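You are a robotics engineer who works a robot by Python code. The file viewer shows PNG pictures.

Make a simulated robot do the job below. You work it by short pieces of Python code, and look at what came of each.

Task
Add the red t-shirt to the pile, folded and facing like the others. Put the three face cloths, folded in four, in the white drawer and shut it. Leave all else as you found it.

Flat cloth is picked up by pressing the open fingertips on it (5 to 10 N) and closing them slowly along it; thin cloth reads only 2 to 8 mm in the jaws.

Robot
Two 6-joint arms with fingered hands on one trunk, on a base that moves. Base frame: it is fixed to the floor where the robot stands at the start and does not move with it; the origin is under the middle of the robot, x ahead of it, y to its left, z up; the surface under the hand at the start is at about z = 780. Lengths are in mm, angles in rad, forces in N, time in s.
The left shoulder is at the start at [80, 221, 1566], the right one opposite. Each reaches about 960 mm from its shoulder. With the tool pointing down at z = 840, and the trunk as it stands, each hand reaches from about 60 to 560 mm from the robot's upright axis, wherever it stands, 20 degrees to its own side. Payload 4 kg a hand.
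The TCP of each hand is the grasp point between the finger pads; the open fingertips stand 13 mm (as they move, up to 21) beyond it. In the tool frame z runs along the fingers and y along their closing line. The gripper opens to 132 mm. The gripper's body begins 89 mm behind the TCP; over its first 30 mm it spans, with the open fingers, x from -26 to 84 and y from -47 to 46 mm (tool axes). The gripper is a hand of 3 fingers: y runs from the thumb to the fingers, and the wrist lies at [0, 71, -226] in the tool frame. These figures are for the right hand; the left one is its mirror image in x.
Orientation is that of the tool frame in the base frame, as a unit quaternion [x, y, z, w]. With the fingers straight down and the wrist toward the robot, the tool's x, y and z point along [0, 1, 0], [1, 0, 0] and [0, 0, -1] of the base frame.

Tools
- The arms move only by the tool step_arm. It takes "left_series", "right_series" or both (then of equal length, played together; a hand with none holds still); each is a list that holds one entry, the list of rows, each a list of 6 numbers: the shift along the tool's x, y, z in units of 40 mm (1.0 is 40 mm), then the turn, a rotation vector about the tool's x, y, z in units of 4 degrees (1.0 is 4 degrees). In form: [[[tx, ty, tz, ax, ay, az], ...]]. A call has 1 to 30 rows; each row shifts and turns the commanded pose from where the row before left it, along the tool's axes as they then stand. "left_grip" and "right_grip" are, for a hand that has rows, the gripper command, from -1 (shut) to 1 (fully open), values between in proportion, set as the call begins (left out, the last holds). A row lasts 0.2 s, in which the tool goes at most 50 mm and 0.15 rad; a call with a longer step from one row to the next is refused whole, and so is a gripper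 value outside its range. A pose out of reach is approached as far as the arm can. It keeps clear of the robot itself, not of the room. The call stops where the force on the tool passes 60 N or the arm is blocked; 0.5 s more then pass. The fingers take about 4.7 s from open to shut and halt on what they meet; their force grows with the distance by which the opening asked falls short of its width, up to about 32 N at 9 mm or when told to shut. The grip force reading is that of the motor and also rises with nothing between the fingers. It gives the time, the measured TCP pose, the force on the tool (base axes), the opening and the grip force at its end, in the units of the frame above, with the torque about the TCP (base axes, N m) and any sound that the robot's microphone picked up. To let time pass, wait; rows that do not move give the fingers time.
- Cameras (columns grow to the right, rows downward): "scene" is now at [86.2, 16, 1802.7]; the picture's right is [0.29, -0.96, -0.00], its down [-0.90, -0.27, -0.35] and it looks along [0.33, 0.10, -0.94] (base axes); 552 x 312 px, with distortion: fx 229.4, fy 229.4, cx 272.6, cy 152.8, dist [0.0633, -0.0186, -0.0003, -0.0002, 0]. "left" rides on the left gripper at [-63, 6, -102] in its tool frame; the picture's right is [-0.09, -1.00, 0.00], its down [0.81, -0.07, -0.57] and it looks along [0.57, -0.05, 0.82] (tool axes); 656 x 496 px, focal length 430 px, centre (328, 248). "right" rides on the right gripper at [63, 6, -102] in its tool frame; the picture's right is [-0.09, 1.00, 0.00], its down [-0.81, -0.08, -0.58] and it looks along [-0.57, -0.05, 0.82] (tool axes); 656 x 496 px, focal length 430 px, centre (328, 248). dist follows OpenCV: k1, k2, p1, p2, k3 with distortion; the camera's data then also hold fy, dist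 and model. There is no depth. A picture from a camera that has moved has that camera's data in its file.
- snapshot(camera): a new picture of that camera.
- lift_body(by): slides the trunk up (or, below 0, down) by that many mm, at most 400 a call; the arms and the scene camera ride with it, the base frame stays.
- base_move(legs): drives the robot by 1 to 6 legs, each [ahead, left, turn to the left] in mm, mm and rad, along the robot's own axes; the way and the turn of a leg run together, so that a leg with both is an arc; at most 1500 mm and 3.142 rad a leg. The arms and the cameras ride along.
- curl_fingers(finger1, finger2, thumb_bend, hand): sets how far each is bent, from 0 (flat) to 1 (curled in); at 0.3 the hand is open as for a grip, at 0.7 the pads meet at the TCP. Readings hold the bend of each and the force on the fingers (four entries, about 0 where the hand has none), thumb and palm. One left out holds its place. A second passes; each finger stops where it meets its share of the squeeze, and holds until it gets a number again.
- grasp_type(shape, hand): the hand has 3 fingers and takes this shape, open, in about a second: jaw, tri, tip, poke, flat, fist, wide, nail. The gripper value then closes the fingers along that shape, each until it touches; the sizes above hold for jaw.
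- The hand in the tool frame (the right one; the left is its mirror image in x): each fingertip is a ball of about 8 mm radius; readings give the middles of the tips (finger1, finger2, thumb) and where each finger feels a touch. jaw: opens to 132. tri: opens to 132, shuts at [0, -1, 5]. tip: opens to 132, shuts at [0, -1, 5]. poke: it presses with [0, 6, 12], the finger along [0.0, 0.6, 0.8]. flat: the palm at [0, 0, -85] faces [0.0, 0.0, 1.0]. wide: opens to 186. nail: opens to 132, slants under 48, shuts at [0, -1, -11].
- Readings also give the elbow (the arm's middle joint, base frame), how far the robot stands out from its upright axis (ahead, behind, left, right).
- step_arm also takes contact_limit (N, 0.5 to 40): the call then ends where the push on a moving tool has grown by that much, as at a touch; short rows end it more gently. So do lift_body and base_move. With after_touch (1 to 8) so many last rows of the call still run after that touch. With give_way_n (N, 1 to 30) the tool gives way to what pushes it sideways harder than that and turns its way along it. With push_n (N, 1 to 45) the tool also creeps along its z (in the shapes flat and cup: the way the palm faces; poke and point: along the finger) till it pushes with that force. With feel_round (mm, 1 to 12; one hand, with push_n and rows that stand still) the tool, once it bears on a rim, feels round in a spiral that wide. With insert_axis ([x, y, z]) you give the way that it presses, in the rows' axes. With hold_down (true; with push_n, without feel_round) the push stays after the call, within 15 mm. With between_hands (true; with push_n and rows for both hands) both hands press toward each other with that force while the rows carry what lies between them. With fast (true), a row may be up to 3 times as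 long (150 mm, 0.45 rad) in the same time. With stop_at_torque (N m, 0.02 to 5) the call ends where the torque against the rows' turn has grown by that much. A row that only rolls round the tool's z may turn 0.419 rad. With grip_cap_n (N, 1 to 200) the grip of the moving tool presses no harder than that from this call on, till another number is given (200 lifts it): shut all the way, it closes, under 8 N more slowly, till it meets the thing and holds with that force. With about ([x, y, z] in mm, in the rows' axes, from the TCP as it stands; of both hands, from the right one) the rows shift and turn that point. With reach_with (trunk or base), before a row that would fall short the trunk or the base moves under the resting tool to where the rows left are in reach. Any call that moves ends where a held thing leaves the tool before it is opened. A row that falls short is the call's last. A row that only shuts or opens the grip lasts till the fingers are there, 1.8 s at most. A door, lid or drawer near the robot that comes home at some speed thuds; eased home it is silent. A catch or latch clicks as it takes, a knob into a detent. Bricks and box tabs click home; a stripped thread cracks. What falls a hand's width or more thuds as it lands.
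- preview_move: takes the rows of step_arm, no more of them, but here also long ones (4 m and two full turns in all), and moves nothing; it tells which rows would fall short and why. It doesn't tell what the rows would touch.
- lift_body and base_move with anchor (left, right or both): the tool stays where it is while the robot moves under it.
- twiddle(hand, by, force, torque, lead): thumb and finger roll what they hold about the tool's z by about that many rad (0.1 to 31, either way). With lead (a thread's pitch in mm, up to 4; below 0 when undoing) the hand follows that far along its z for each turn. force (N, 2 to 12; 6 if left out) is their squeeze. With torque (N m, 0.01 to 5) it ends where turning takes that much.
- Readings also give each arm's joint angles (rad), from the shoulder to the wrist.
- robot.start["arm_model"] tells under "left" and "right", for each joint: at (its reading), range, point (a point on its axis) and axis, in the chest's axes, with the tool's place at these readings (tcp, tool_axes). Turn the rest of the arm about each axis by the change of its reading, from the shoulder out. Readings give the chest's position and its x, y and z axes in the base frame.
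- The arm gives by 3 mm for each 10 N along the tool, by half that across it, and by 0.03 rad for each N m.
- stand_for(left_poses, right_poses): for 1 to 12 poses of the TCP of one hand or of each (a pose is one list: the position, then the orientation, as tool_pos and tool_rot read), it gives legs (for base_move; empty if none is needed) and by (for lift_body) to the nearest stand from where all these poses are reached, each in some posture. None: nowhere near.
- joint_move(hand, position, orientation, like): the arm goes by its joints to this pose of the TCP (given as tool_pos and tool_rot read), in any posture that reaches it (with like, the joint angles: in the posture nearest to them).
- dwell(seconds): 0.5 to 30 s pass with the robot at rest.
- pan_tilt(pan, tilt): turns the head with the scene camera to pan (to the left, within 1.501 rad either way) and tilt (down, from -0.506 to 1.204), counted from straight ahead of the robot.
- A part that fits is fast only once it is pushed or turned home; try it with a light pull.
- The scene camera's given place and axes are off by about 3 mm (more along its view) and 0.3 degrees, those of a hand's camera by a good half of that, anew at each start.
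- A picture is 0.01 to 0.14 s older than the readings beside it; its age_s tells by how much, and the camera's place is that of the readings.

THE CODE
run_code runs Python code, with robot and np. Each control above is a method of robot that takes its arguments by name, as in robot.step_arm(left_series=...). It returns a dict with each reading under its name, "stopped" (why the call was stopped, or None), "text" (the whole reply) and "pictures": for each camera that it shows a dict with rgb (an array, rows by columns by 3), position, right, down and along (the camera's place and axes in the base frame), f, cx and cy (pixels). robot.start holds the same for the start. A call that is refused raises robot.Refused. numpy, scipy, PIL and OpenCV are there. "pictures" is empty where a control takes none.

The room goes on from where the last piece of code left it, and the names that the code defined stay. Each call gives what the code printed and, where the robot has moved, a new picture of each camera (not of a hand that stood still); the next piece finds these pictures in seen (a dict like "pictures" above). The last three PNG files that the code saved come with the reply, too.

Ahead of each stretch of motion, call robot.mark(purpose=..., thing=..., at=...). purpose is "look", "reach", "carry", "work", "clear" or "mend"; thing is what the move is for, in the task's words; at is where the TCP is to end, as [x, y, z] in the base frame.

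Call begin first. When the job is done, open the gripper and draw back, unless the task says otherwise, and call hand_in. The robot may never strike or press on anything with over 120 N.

Request:
begin()

```text
The code runs in /workdir/runs/start0.
clock: 0.0
left_tool_pos: [377.3, 174.7, 833.0]
left_tool_rot: [0.707, 0.707, 0.0, 0.0]
left_wrist_force: [0.0, 0.0, 0.0]
left_wrist_torque: [0.0, 0.0, 0.0]
left_finger_gap: 131.9
left_grip_force: 0.1
left_shape: jaw
left_bend: [0.3, 0.3, 0.3]
left_finger forces: [0.1, 0.1, 0.0, 0.0, 0.0, 0.0]
left_fingertips: [[-11.6, 73.1, 4.5], [12.3, 73.4, 4.8], [-0.5, -75.0, 3.2]]
left_joint angles: [-0.126, 0.037, 0.0, 1.246, 0.087, -1.974, 0.129]
left_elbow: [131.0, 214.0, 1193.0]
right_tool_pos: [446.3, -204.3, 850.2]
right_tool_rot: [0.707, 0.707, -0.001, -0.001]
right_wrist_force: [0.0, 0.0, 0.0]
right_wrist_torque: [0.0, 0.0, 0.0]
right_finger_gap: 131.9
right_grip_force: 0.1
right_shape: jaw
right_bend: [0.3, 0.3, 0.3]
right_finger forces: [0.0, 0.1, 0.0, 0.0, 0.0, 0.0]
right_fingertips: [[12.0, 74.2, 5.3], [-12.9, 74.1, 5.2], [-0.4, -75.1, 4.5]]
right_joint angles: [-0.038, 0.216, 0.0, 1.073, 0.026, -1.986, 0.04]
right_elbow: [197.0, -216.0, 1208.0]
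trunk travel left (down, up): [-819.0, 21.0]
robot x, y, heading: [-0.8, -1.3, 0.001]
stands out: [570.0, 290.0, 300.0, 300.0]
chest position: [3.2, -0.1, 1566.3]
chest axes: [[1.0, 0.0, -0.002], [0.0, 1.0, 0.0], [0.002, 0.0, 1.0]]
head pan, tilt: [0.297, 1.213]
at 0 s; pictures: scene, right, left
```

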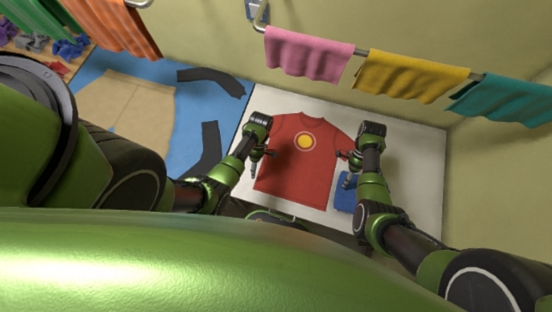

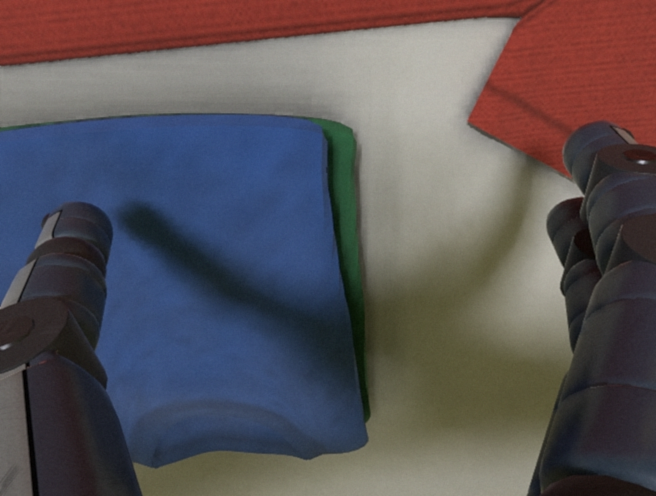

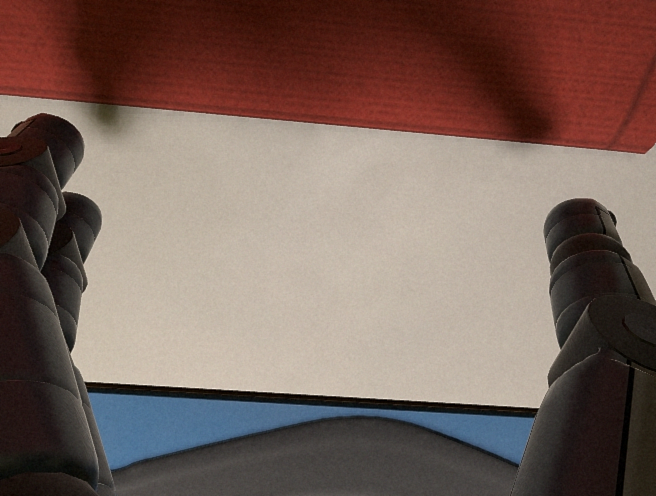

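```python
import os
from PIL import Image
s=robot.start
print([k for k in s])
p=s['pictures']
for k in p:
    print(k,{a:b for a,b in p[k].items() if a!='rgb'})
print(s['arm_model'])
Image.fromarray(p['scene']['rgb']).resize((552*3,312*3),Image.LANCZOS).save('scene.png')
print(os.getcwd())
```

```text
['stopped', 'text', 'clock', 'left_tool_pos', 'left_tool_rot', 'left_wrist_force', 'left_wrist_torque', 'left_finger_gap', 'left_grip_force', 'left_shape', 'left_bend', 'left_finger forces', 'left_fingertips', 'left_joint angles', 'left_elbow', 'right_tool_pos', 'right_tool_rot', 'right_wrist_force', 'right_wrist_torque', 'right_finger_gap', 'right_grip_force', 'right_shape', 'right_bend', 'right_finger forces', 'right_fingertips', 'right_joint angles', 'right_elbow', 'trunk travel left (down, up)', 'robot x, y, heading', 'stands out', 'chest position', 'chest axes', 'head pan, tilt', 'pictures', 'arm_model']
scene {'position': array([  86.2,   16. , 1802.7]), 'right': array([ 2.921e-01, -9.564e-01, -6.000e-04]), 'down': array([-0.8965, -0.2736, -0.3483]), 'along': array([ 0.3329,  0.1023, -0.9374]), 'f': 229.4, 'cx': 272.6, 'cy': 152.8, 'fy': 229.4, 'dist': array([ 0.0633, -0.0186, -0.0003, -0.0002,  0.    ]), 'model': 'radial', 'age_s': 0.021}
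right {'position': array([ 452.5, -141.3,  952.3]), 'right': array([ 0.9957, -0.0926, -0.001 ]), 'down': array([-0.0751, -0.8143,  0.5755]), 'along': array([-0.054 , -0.573 , -0.8178]), 'f': 429.6, 'cx': 328.0, 'cy': 248.0, 'age_s': 0.018}
left {'position': array([384. , 112.6, 934.9]), 'right': array([-9.958e-01, -9.240e-02,  3.000e-04]), 'down': array([-0.0755,  0.815 ,  0.5745]), 'along': array([-0.0534,  0.572 , -0.8185]), 'f': 429.6, 'cx': 328.0, 'cy': 248.0, 'age_s': 0.018}
{'left': {'at': [-0.12497, 0.03665, 0.0, 1.24651, 0.08709, -1.97467, 0.12933], 'range': [[-1.8675, 1.8675], [-1.15192, 2.16421], [0.0, 0.0], [0.03491, 2.56563], [-2.86234, 2.86234], [-2.00713, 2.00713], [-3.00197, 3.00197]], 'point': [[76.6, 220.9, 103.9], [76.8, 220.9, 0.3], [81.1, 220.4, -112.1], [128.8, 214.4, -373.0], [222.4, 202.7, -440.2], [443.8, 174.9, -505.7], [399.0, 174.9, -559.5]], 'axis': [[-0.002, 0.0, 1.0], [-0.1246, -0.9922, -0.0002], [0.0, 0.0, 0.0], [-0.1246, -0.9922, -0.0002], [-0.952, 0.1195, 0.2817], [-0.0998, -0.9915, 0.0833], [0.6401, 0.0002, 0.7683]], 'slides': [False, False, False, False, False, False, False], 'tcp': [373.9, 174.8, -731.6], 'tool_axes': [[0.0006, 1.0, -0.0007], [1.0, -0.0006, 0.0035], [0.0035, -0.0007, -1.0]]}, 'right': {'at': [-0.03822, 0.21572, 0.0, 1.07408, 0.02635, -1.98653, 0.04032], 'range': [[-1.8675, 1.8675], [-1.15192, 2.16421], [0.0, 0.0], [0.03491, 2.56563], [-2.86234, 2.86234], [-2.00713, 2.00713], [-3.00197, 3.00197]], 'point': [[76.6, -220.8, 103.9], [76.8, -220.8, 0.3], [101.1, -219.8, -109.5], [194.8, -216.3, -357.6], [289.5, -212.7, -424.3], [512.9, -204.1, -488.3], [468.1, -204.2, -542.0]], 'axis': [[0.002, 0.0, -1.0], [0.0382, -0.9993, 0.0001], [0.0, 0.0, 0.0], [0.0382, -0.9993, 0.0001], [0.9606, 0.0367, -0.2754], [0.0309, -0.9992, -0.0253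], [-0.6405, -0.0004, -0.7679]], 'slides': [False, False, False, False, False, False, False], 'tcp': [442.8, -204.3, -714.1], 'tool_axes': [[0.0, 1.0, -0.0005], [1.0, 0.0, 0.0029], [0.0029, -0.0005, -1.0]]}}
/workdir/runs/start0
at 0 s; pictures: scene.png
```

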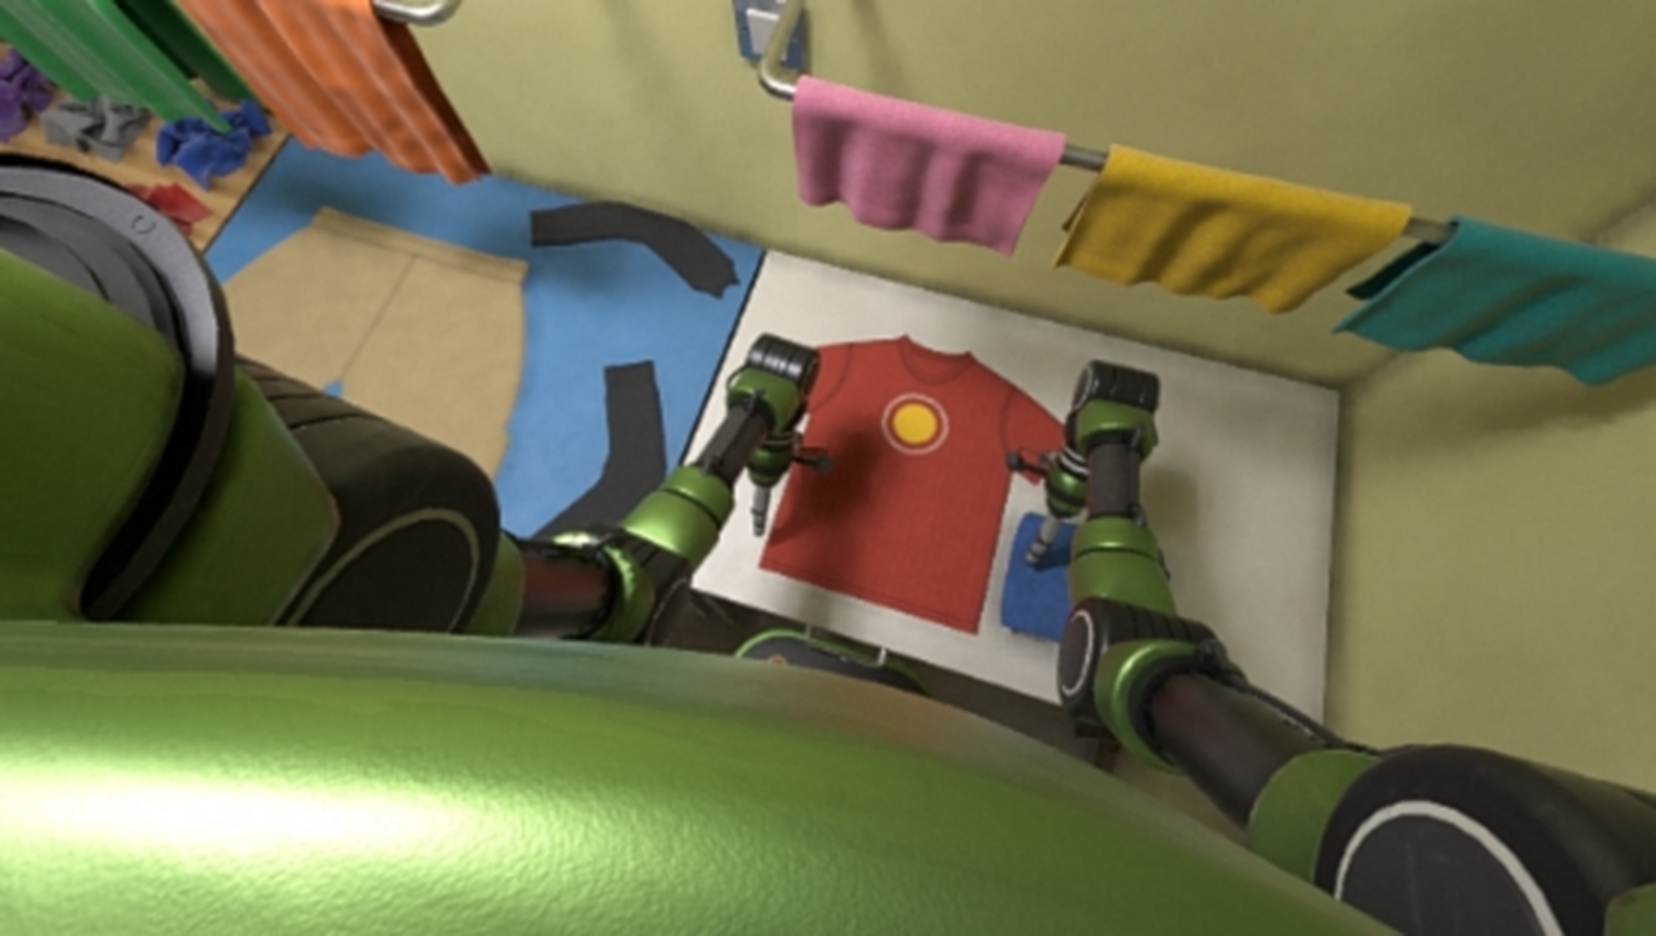

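```python
import cv2
from scipy.spatial.transform import Rotation as Rot
def snap(cam='scene'):
    r=robot.snapshot(camera=cam)
    return r['pictures'][cam]
def save(p,name,k=3,crop=None):
    im=Image.fromarray(p['rgb'])
    if crop: im=im.crop(crop)
    im.resize((int(im.width*k),int(im.height*k)),Image.LANCZOS).save(name)
def ray(p,u,v):
    K=np.array([[p['f'],0,p['cx']],[0,p.get('fy',p['f']),p['cy']],[0,0,1.]])
    d=p.get('dist',np.zeros(5))
    xy=cv2.undistortPointsIter(np.array([[[u,v]]],float),K,np.array(d,float),None,None,(cv2.TERM_CRITERIA_COUNT|cv2.TERM_CRITERIA_EPS,50,1e-9))[0,0]
    r=xy[0]*np.array(p['right'])+xy[1]*np.array(p['down'])+np.array(p['along'])
    return np.array(p['position']),r/np.linalg.norm(r)
def hit(p,u,v,val=780,ax=2):
    o,r=ray(p,u,v); return o+r*(val-o[ax])/r[ax]
def proj(p,P):
    P=np.atleast_2d(np.array(P,float))-p['position']
    x=P@p['right']; y=P@p['down']; z=P@p['along']
    x=x/z;y=y/z
    d=p.get('dist',np.zeros(5)); r2=x*x+y*y
    k=1+d[0]*r2+d[1]*r2*r2+d[4]*r2**3
    xd=x*k+2*d[2]*x*y+d[3]*(r2+2*x*x); yd=y*k+d[2]*(r2+2*y*y)+2*d[3]*x*y
    u=p['f']*xd+p['cx']; v=p.get('fy',p['f'])*yd+p['cy']
    bad=(z<=1)|(r2>4)
    u[bad]=-1e4; v[bad]=-1e4
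    return np.c_[u,v]
def tri(obs):
    A=np.zeros((3,3));b=np.zeros(3)
    for p,u,v in obs:
        o,r=ray(p,u,v); M=np.eye(3)-np.outer(r,r); A+=M; b+=M@o
    X=np.linalg.solve(A,b)
    return X,[np.linalg.norm(np.cross(X-ray(p,u,v)[0],ray(p,u,v)[1])) for p,u,v in obs]
def ortho(p,name,x0,x1,y0,y1,z=780,sc=1.5,grid=50):
    # up = +x, left = +y
    H=int((x1-x0)*sc);W=int((y1-y0)*sc)
    xs=x1-(np.arange(H)+.5)/sc; ys=y1-(np.arange(W)+.5)/sc
    X,Y=np.meshgrid(xs,ys,indexing='ij')
    uv=proj(p,np.c_[X.ravel(),Y.ravel(),np.full(X.size,z)]).astype(np.float32)
    im=cv2.remap(p['rgb'],uv[:,0].reshape(H,W),uv[:,1].reshape(H,W),cv2.INTER_CUBIC)
    if grid:
        ov=im.copy()
        for x in range(int(np.ceil(x0/grid))*grid,int(x1)+1,grid):
            r=int((x1-x)*sc); cv2.line(ov,(0,r),(W,r),(0,255,255),1)
        for y in range(int(np.ceil(y0/grid))*grid,int(y1)+1,grid):
            c=int((y1-y)*sc); cv2.line(ov,(c,0),(c,H),(0,255,255),1)
        im=cv2.addWeighted(im,.75,ov,.25,0)
        for x in range(int(np.ceil(x0/grid))*grid,int(x1)+1,grid):
            r=int((x1-x)*sc); cv2.putText(im,str(x),(2,r-2),0,.4,(255,255,0),1)
        for y in range(int(np.ceil(y0/grid))*grid,int(y1)+1,grid):
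            c=int((y1-y)*sc); cv2.putText(im,str(y),(c+2,12),0,.4,(255,255,0),1)
    if name: Image.fromarray(im).save(name)
    return im
P0=robot.start['pictures']
ortho(P0['scene'],'o0.png',200,900,-650,400)
robot.mark(purpose='look',thing='face cloths and white drawer')
r=robot.pan_tilt(pan=-0.3,tilt=0.75)
A1=snap(); save(A1,'a1.png')
print(r['text'])
```

```text
clock: 1.4
left_tool_pos: [377.2, 174.4, 832.9]
left_tool_rot: [0.707, 0.707, -0.001, -0.001]
left_wrist_force: [0.2, 0.1, -0.1]
left_wrist_torque: [-0.01, 0.04, 0.0]
left_finger_gap: 131.9
left_grip_force: 0.1
left_shape: jaw
left_bend: [0.3, 0.3, 0.3]
left_finger forces: [0.0, 0.0, 0.1, 0.0, 0.1, 0.0]
left_fingertips: [[-11.6, 73.1, 4.5], [12.3, 73.4, 4.8], [-0.5, -75.0, 3.2]]
left_joint angles: [-0.126, 0.037, 0.0, 1.244, 0.087, -1.976, 0.131]
left_elbow: [132.0, 214.0, 1193.0]
right_tool_pos: [446.3, -204.6, 850.5]
right_tool_rot: [0.707, 0.707, -0.001, -0.001]
right_wrist_force: [0.0, 0.2, -0.3]
right_wrist_torque: [-0.03, 0.0, 0.0]
right_finger_gap: 131.9
right_grip_force: 0.1
right_shape: jaw
right_bend: [0.3, 0.3, 0.3]
right_finger forces: [0.0, 0.0, 0.1, 0.0, 0.1, 0.0]
right_fingertips: [[12.0, 74.2, 5.3], [-12.9, 74.1, 5.2], [-0.4, -75.1, 4.5]]
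right_joint angles: [-0.037, 0.216, 0.0, 1.075, 0.026, -1.988, 0.04]
right_elbow: [197.0, -216.0, 1208.0]
trunk travel left (down, up): [-819.0, 21.0]
robot x, y, heading: [-0.8, -1.3, 0.001]
stands out: [570.0, 290.0, 300.0, 300.0]
chest position: [3.2, -0.0, 1566.3]
chest axes: [[1.0, 0.0, -0.002], [0.0, 1.0, 0.0], [0.002, 0.0, 1.0]]
head pan, tilt: [-0.298, 0.752]
at 1 s; pictures: scene, o0.png, a1.png
```

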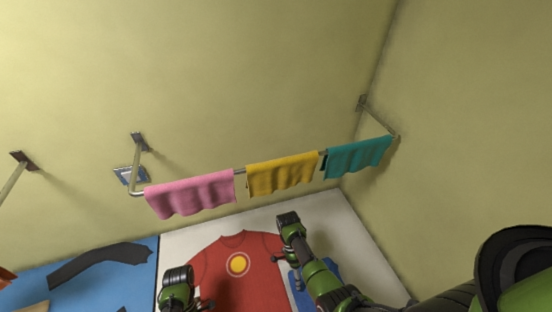

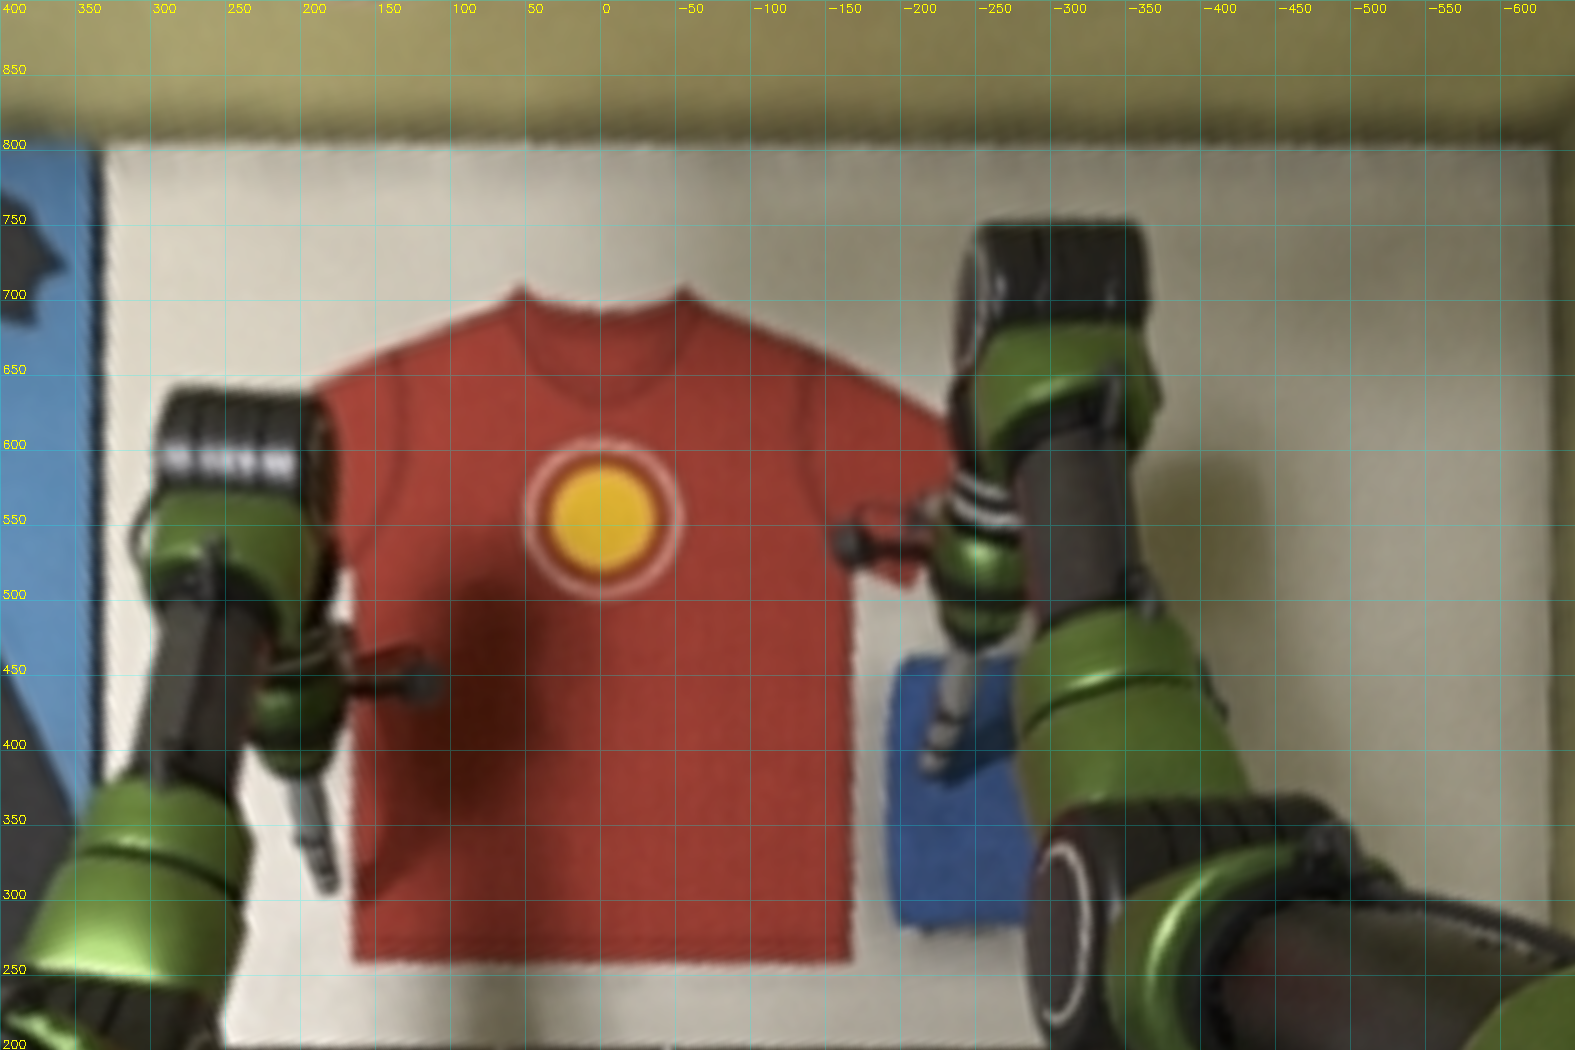

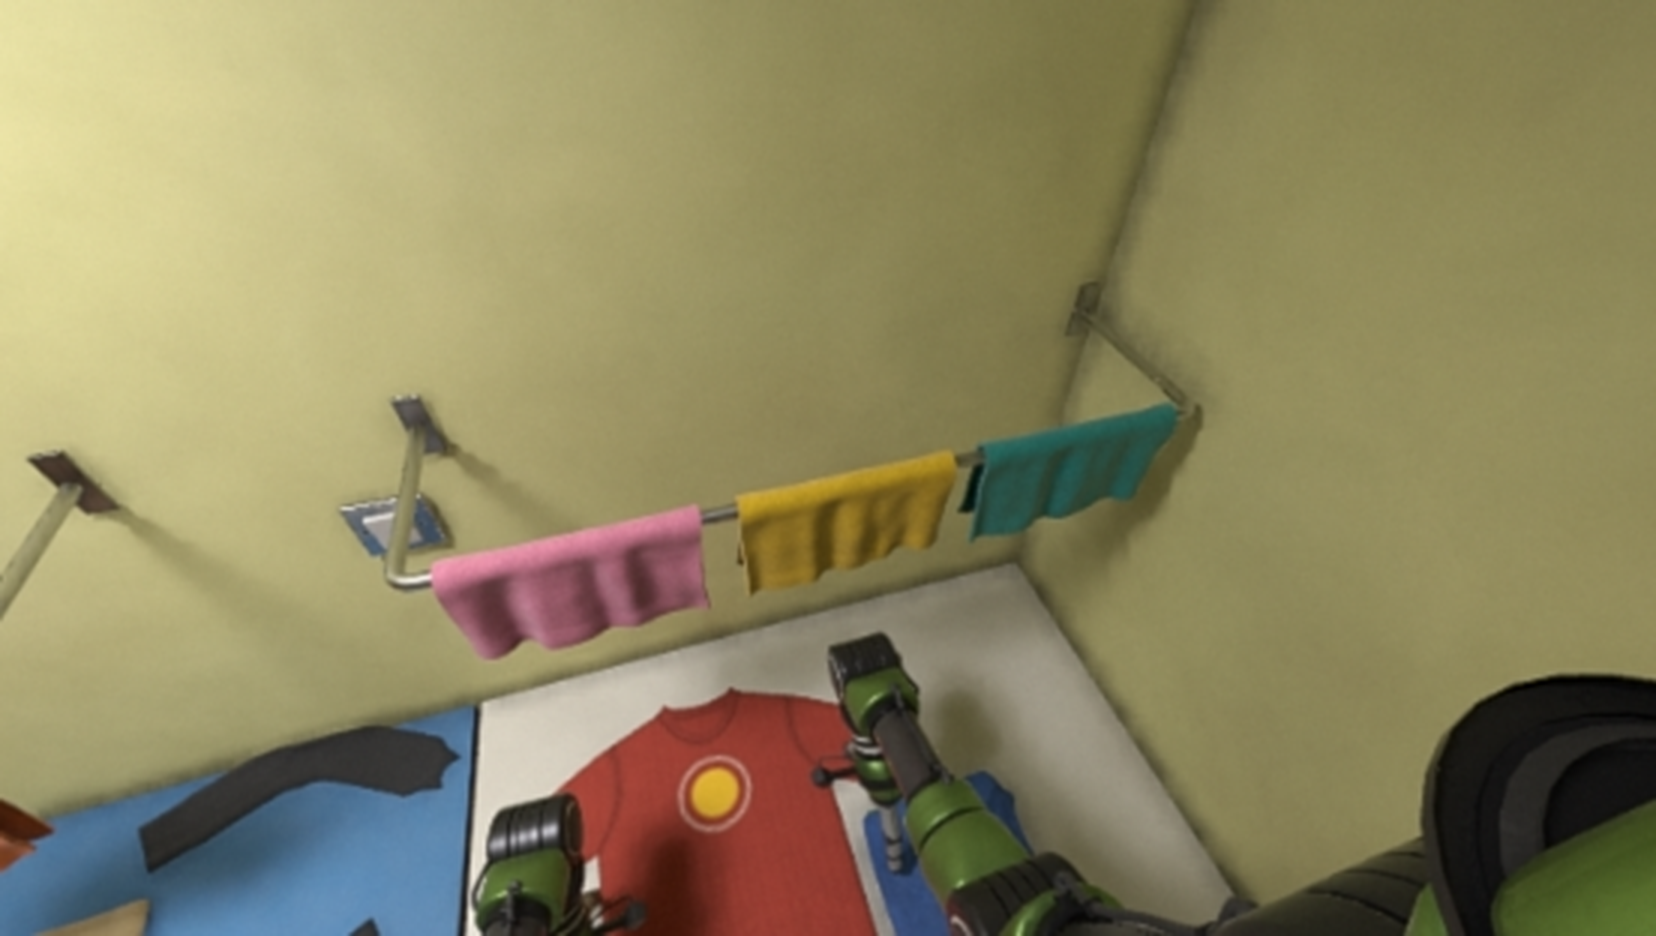

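```python
r=robot.pan_tilt(pan=1.3,tilt=0.75)
A2=snap(); save(A2,'a2.png')
print(A1['position'],A2['position'])
```

```text
[ 112.9  -24.4 1835.1] [  55.8   79.9 1835.2]
at 3 s; pictures: scene, a2.png
```

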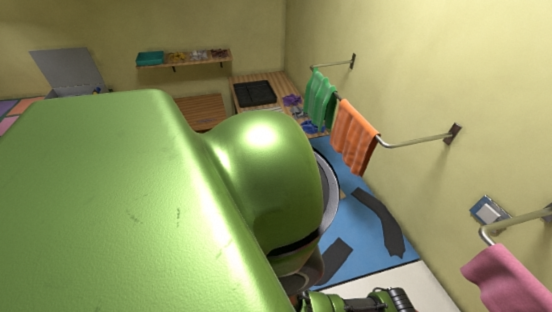

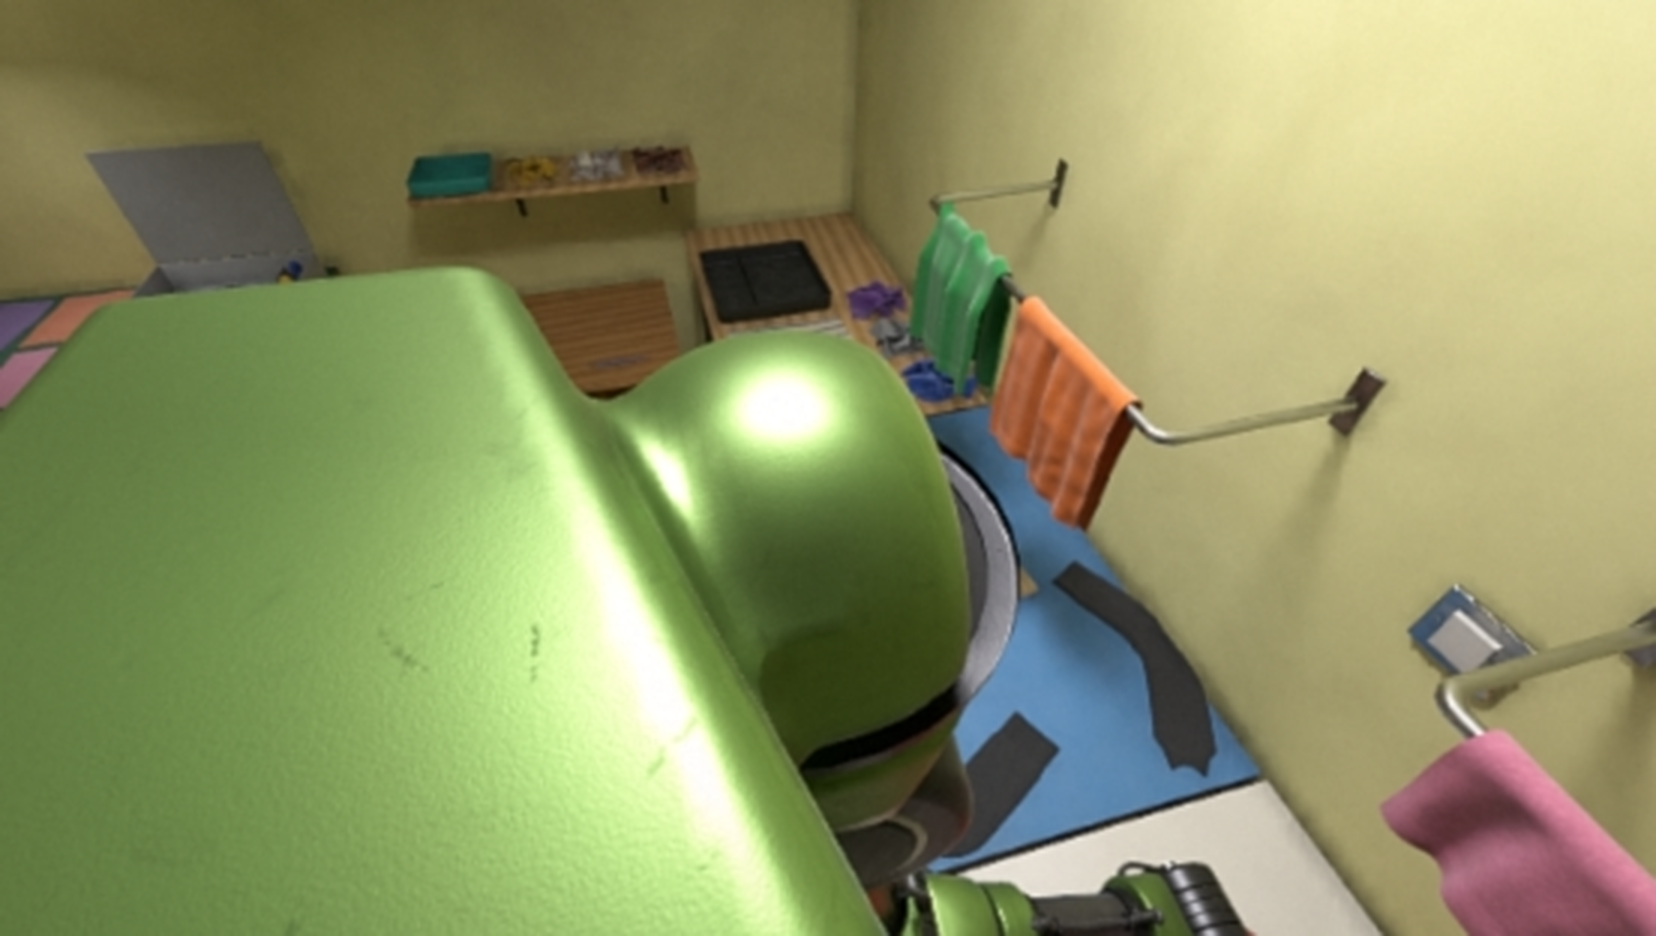

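```python
r=robot.pan_tilt(pan=-0.05,tilt=1.2)
A3=snap(); save(A3,'a3.png')
save(A3,'a3c.png',8,(190,130,400,250))
print(A3['position'])
```

```text
[  89.6   -2.9 1803.5]
at 5 s; pictures: scene, a3.png, a3c.png
```

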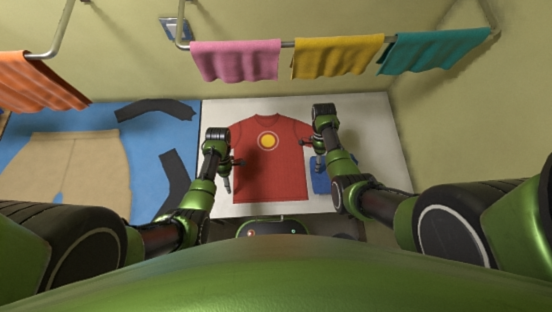

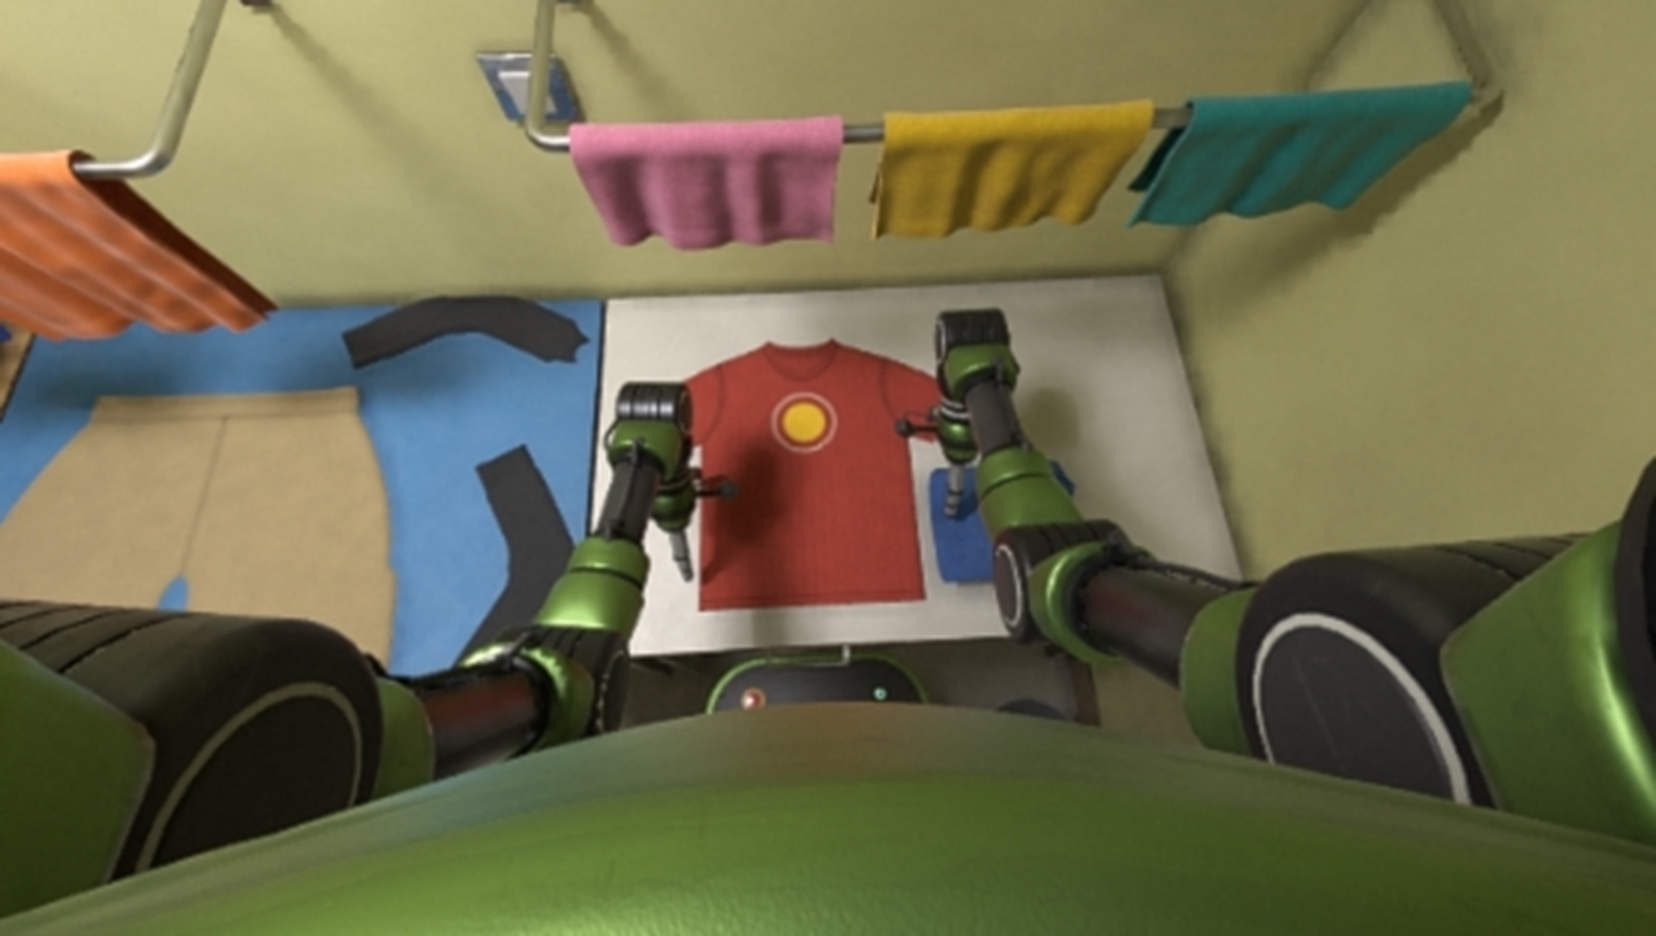

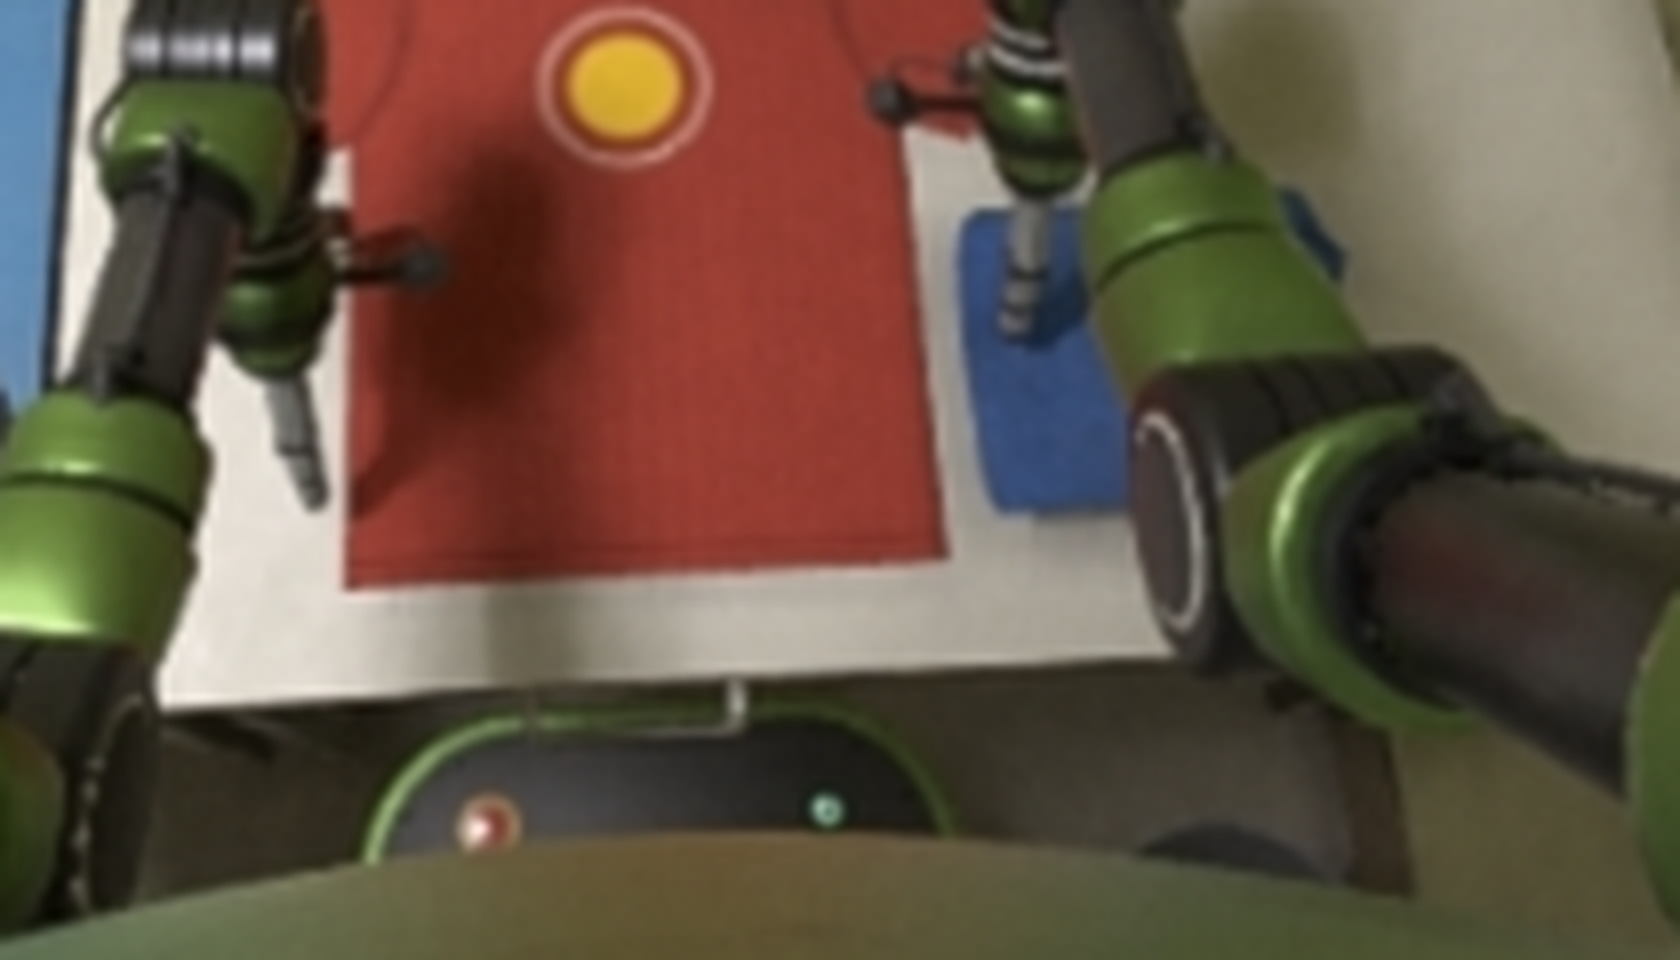

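```python
R0=snap('right'); 
ims=[R0['rgb'].astype(float)]+[snap('right')['rgb'].astype(float) for i in range(4)]
R0['rgb']=np.clip(np.mean(ims,0)*1.5,0,255).astype(np.uint8)
save(R0,'r0.png',2)
ortho(R0,'r0o.png',250,600,-480,-130,z=805,sc=3.5)
ims=[snap('scene')['rgb'].astype(float) for i in range(4)]
A3['rgb']=np.mean(ims,0).astype(np.uint8)
ortho(A3,'a3o.png',150,850,-650,400)
```

```text
at 5 s; pictures: r0.png, r0o.png, a3o.png
```

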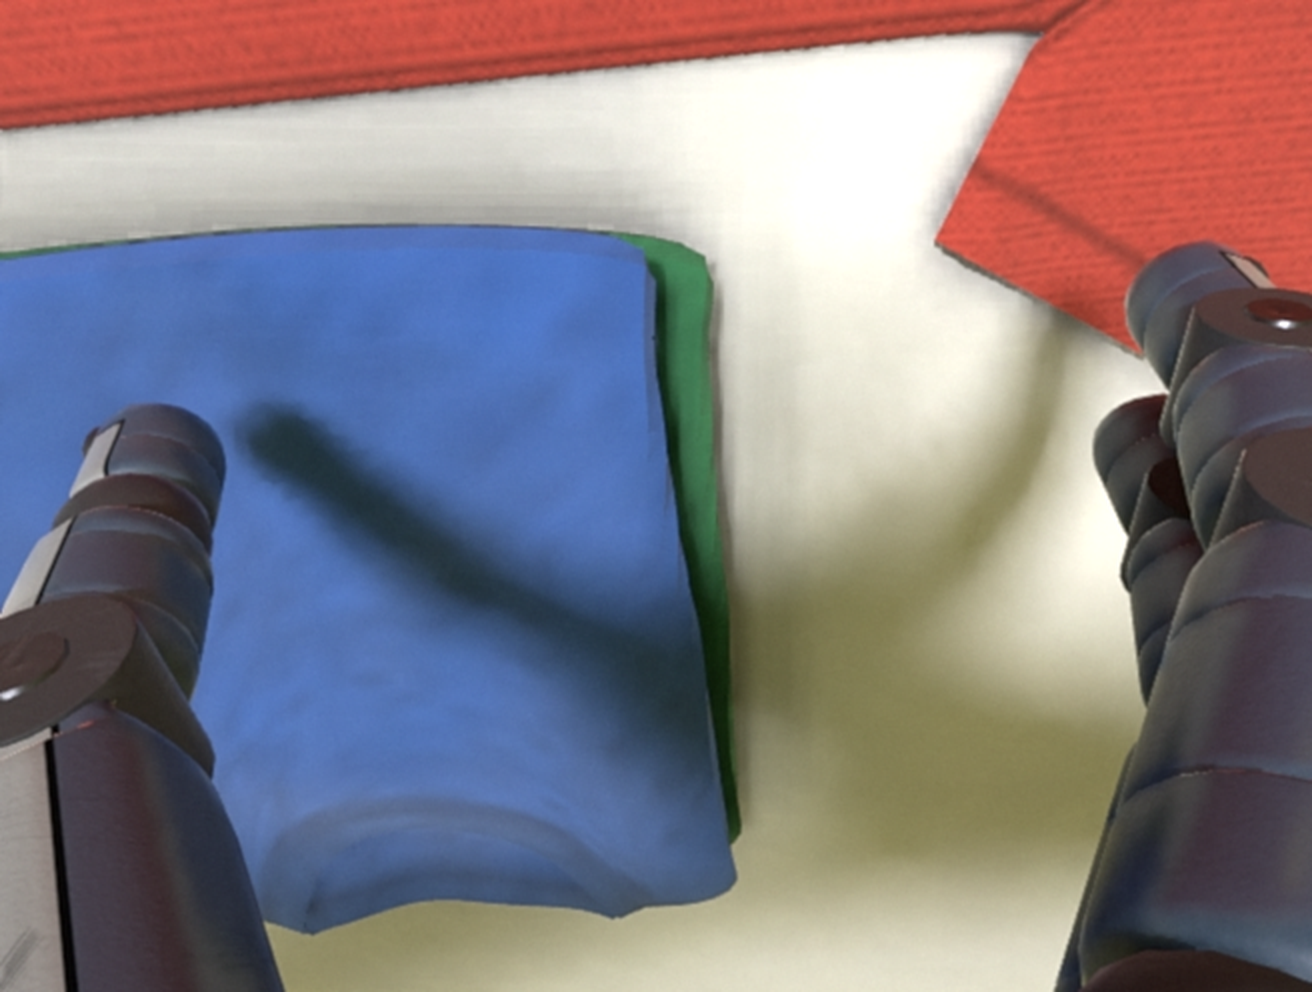

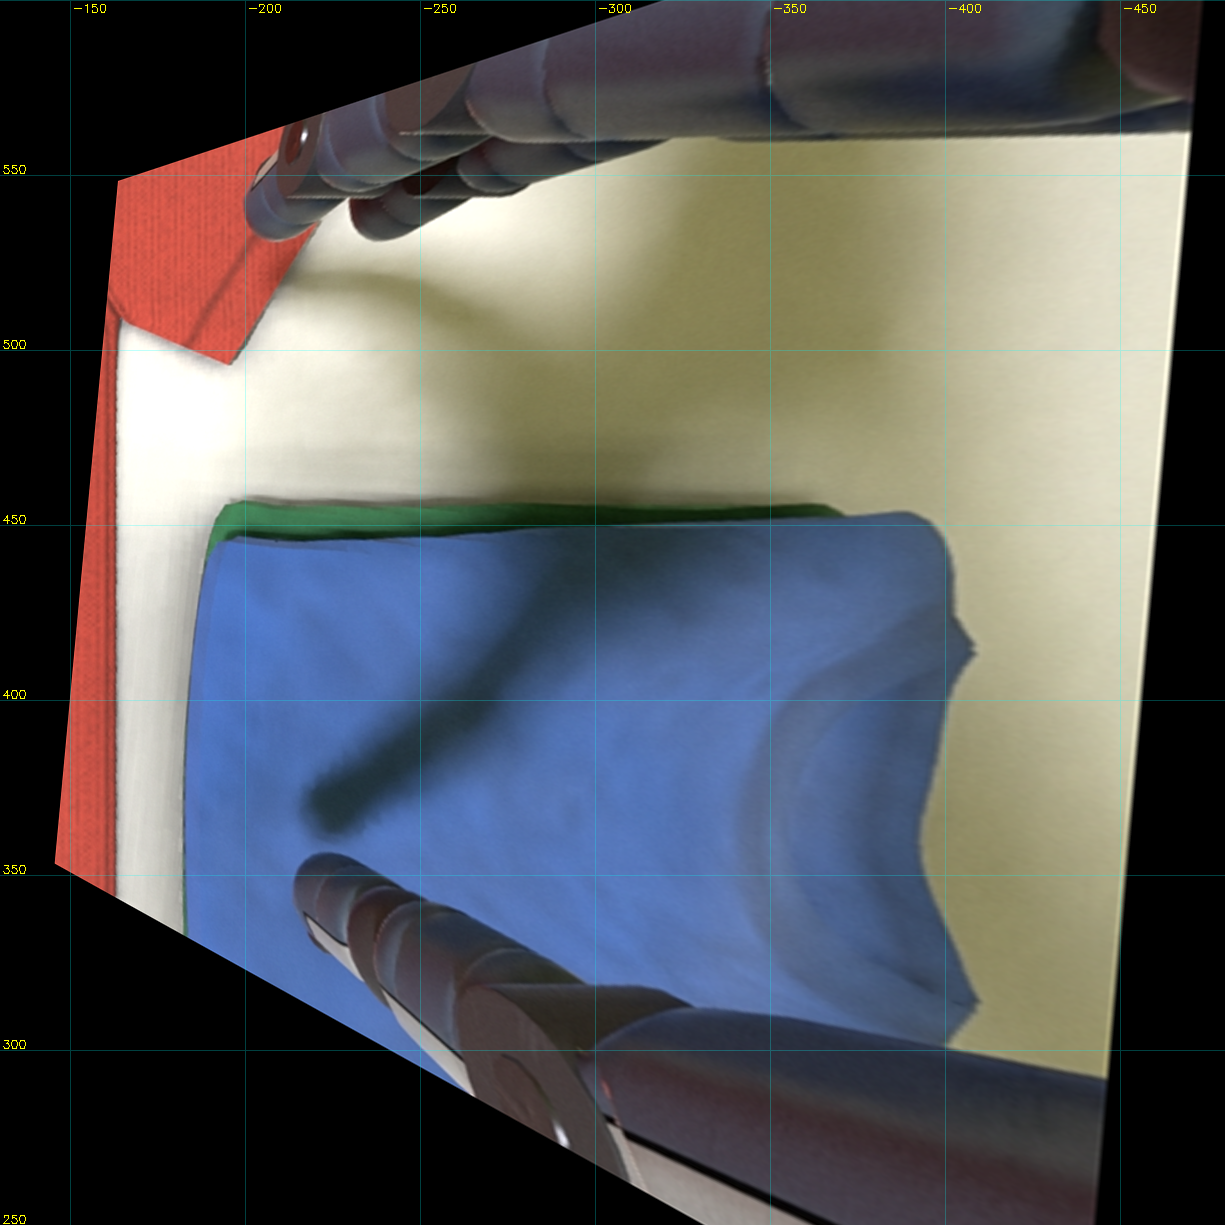

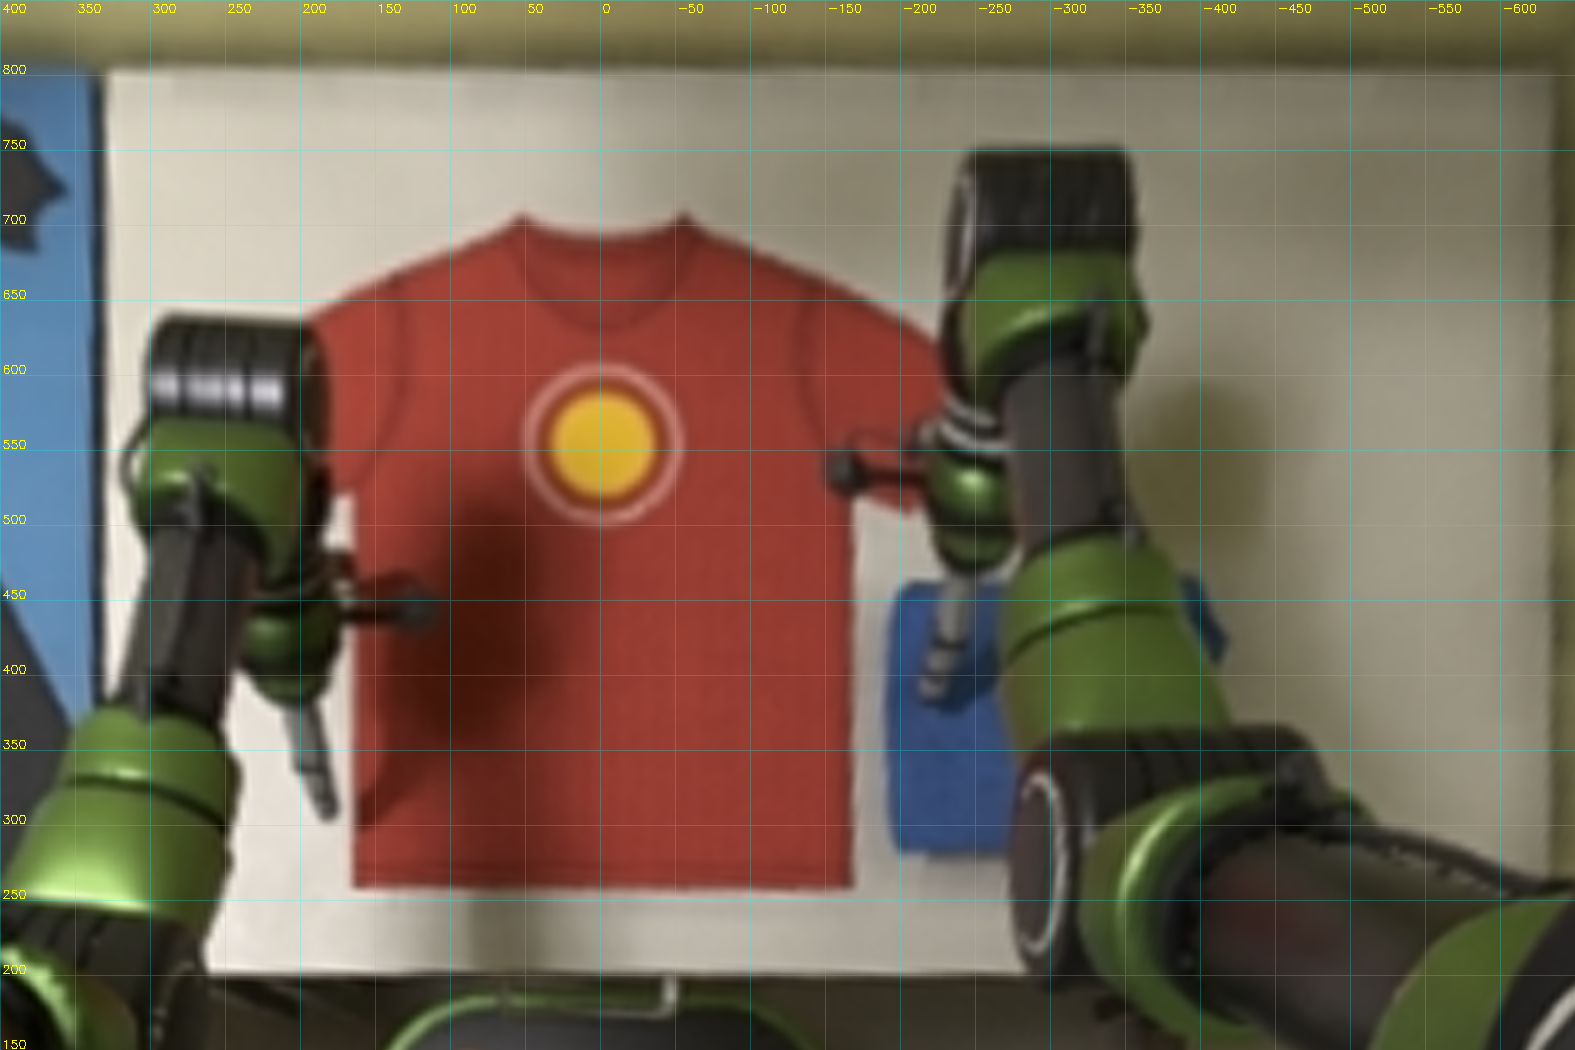

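```python
S0=P0['scene']
print('bracket L',hit(A1,422/3,425/3,808,0),'R',hit(A1,1080/3,315/3,808,0))
# pink top-left, etc
print('pink TL',tri([(A1,434/3,565/3),(A3,571/3,126/3),(S0,800/3,78/3),(A2,1497/3,731/3)]))
print('pink TR',tri([(A1,698/3,507/3),(A3,840/3,117/3),(S0,1064/3,135/3)]))
print('pink BR',tri([(A1,709/3,607/3),(A3,833/3,242/3),(S0,1010/3,255/3)]))
print('corner',tri([(A1,397/3,578/3),(A3,538/3,138/3),(S0,772/3,80/3),(A2,1449/3,695/3)]))
print('yel BL',tri([(A1,750/3,594/3),(A3,874/3,238/3),(S0,1057/3,265/3)]))
print('teal BL',tri([(A1,972/3,540/3),(A3,1128/3,227/3),(S0,1335/3,331/3)]))
for z in (1300,1330,1360):
    print(z,[hit(A3,u/3,v/3,z).round() for u,v in [(571,135),(842,130),(884,128),(1150,115),(1190,113),(1470,95)]])
```

```text
bracket L [ 808.          220.03624921 1330.0815997 ] R [ 808.         -619.72862062 1320.2742512 ]
pink TL (array([ 575.64549547,  181.70855399, 1351.56864285]), [np.float64(1.119803364074868), np.float64(0.8908692923304639), np.float64(0.3232985923685954), np.float64(0.4872674507828136)])
pink TR (array([ 564.32567185,  -45.72224584, 1363.58296735]), [np.float64(1.6963455654589867), np.float64(0.17298173848487672), np.float64(1.5236871054988352)])
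pink BR (array([ 537.89748856,  -39.82367586, 1242.04562365]), [np.float64(0.12767348023490008), np.float64(1.6595277873447163), np.float64(1.6498615922065423)])
corner (array([ 580.78098271,  213.70831696, 1338.31962018]), [np.float64(1.7185741700732207), np.float64(1.8214849116280336), np.float64(3.811545732072895), np.float64(1.894438489193786)])
yel BL (array([ 539.23285545,  -82.79214368, 1243.38859559]), [np.float64(0.6599990336078416), np.float64(1.800493145033935), np.float64(1.2726100507360383)])
teal BL (array([ 554.67725098, -346.40187641, 1220.90105677]), [np.float64(0.9104654461952401), np.float64(1.773305050904244), np.float64(1.3155997317465906)])
1300 [array([ 621.,  202., 1300.]), array([ 617.,  -53., 1300.]), array([ 617.,  -93., 1300.]), array([ 616., -344., 1300.]), array([ 616., -381., 1300.]), array([ 617., -639., 1300.])]
1330 [array([ 590.,  190., 1330.]), array([ 586.,  -50., 1330.]), array([ 586.,  -87., 1330.]), array([ 585., -323., 1330.]), array([ 584., -358., 1330.]), array([ 586., -601., 1330.])]
1360 [array([ 558.,  177., 1360.]), array([ 554.,  -47., 1360.]), array([ 554.,  -82., 1360.]), array([ 553., -303., 1360.]), array([ 553., -336., 1360.]), array([ 554., -563., 1360.])]
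at 5 s; pictures: none, as the robot has not moved
```

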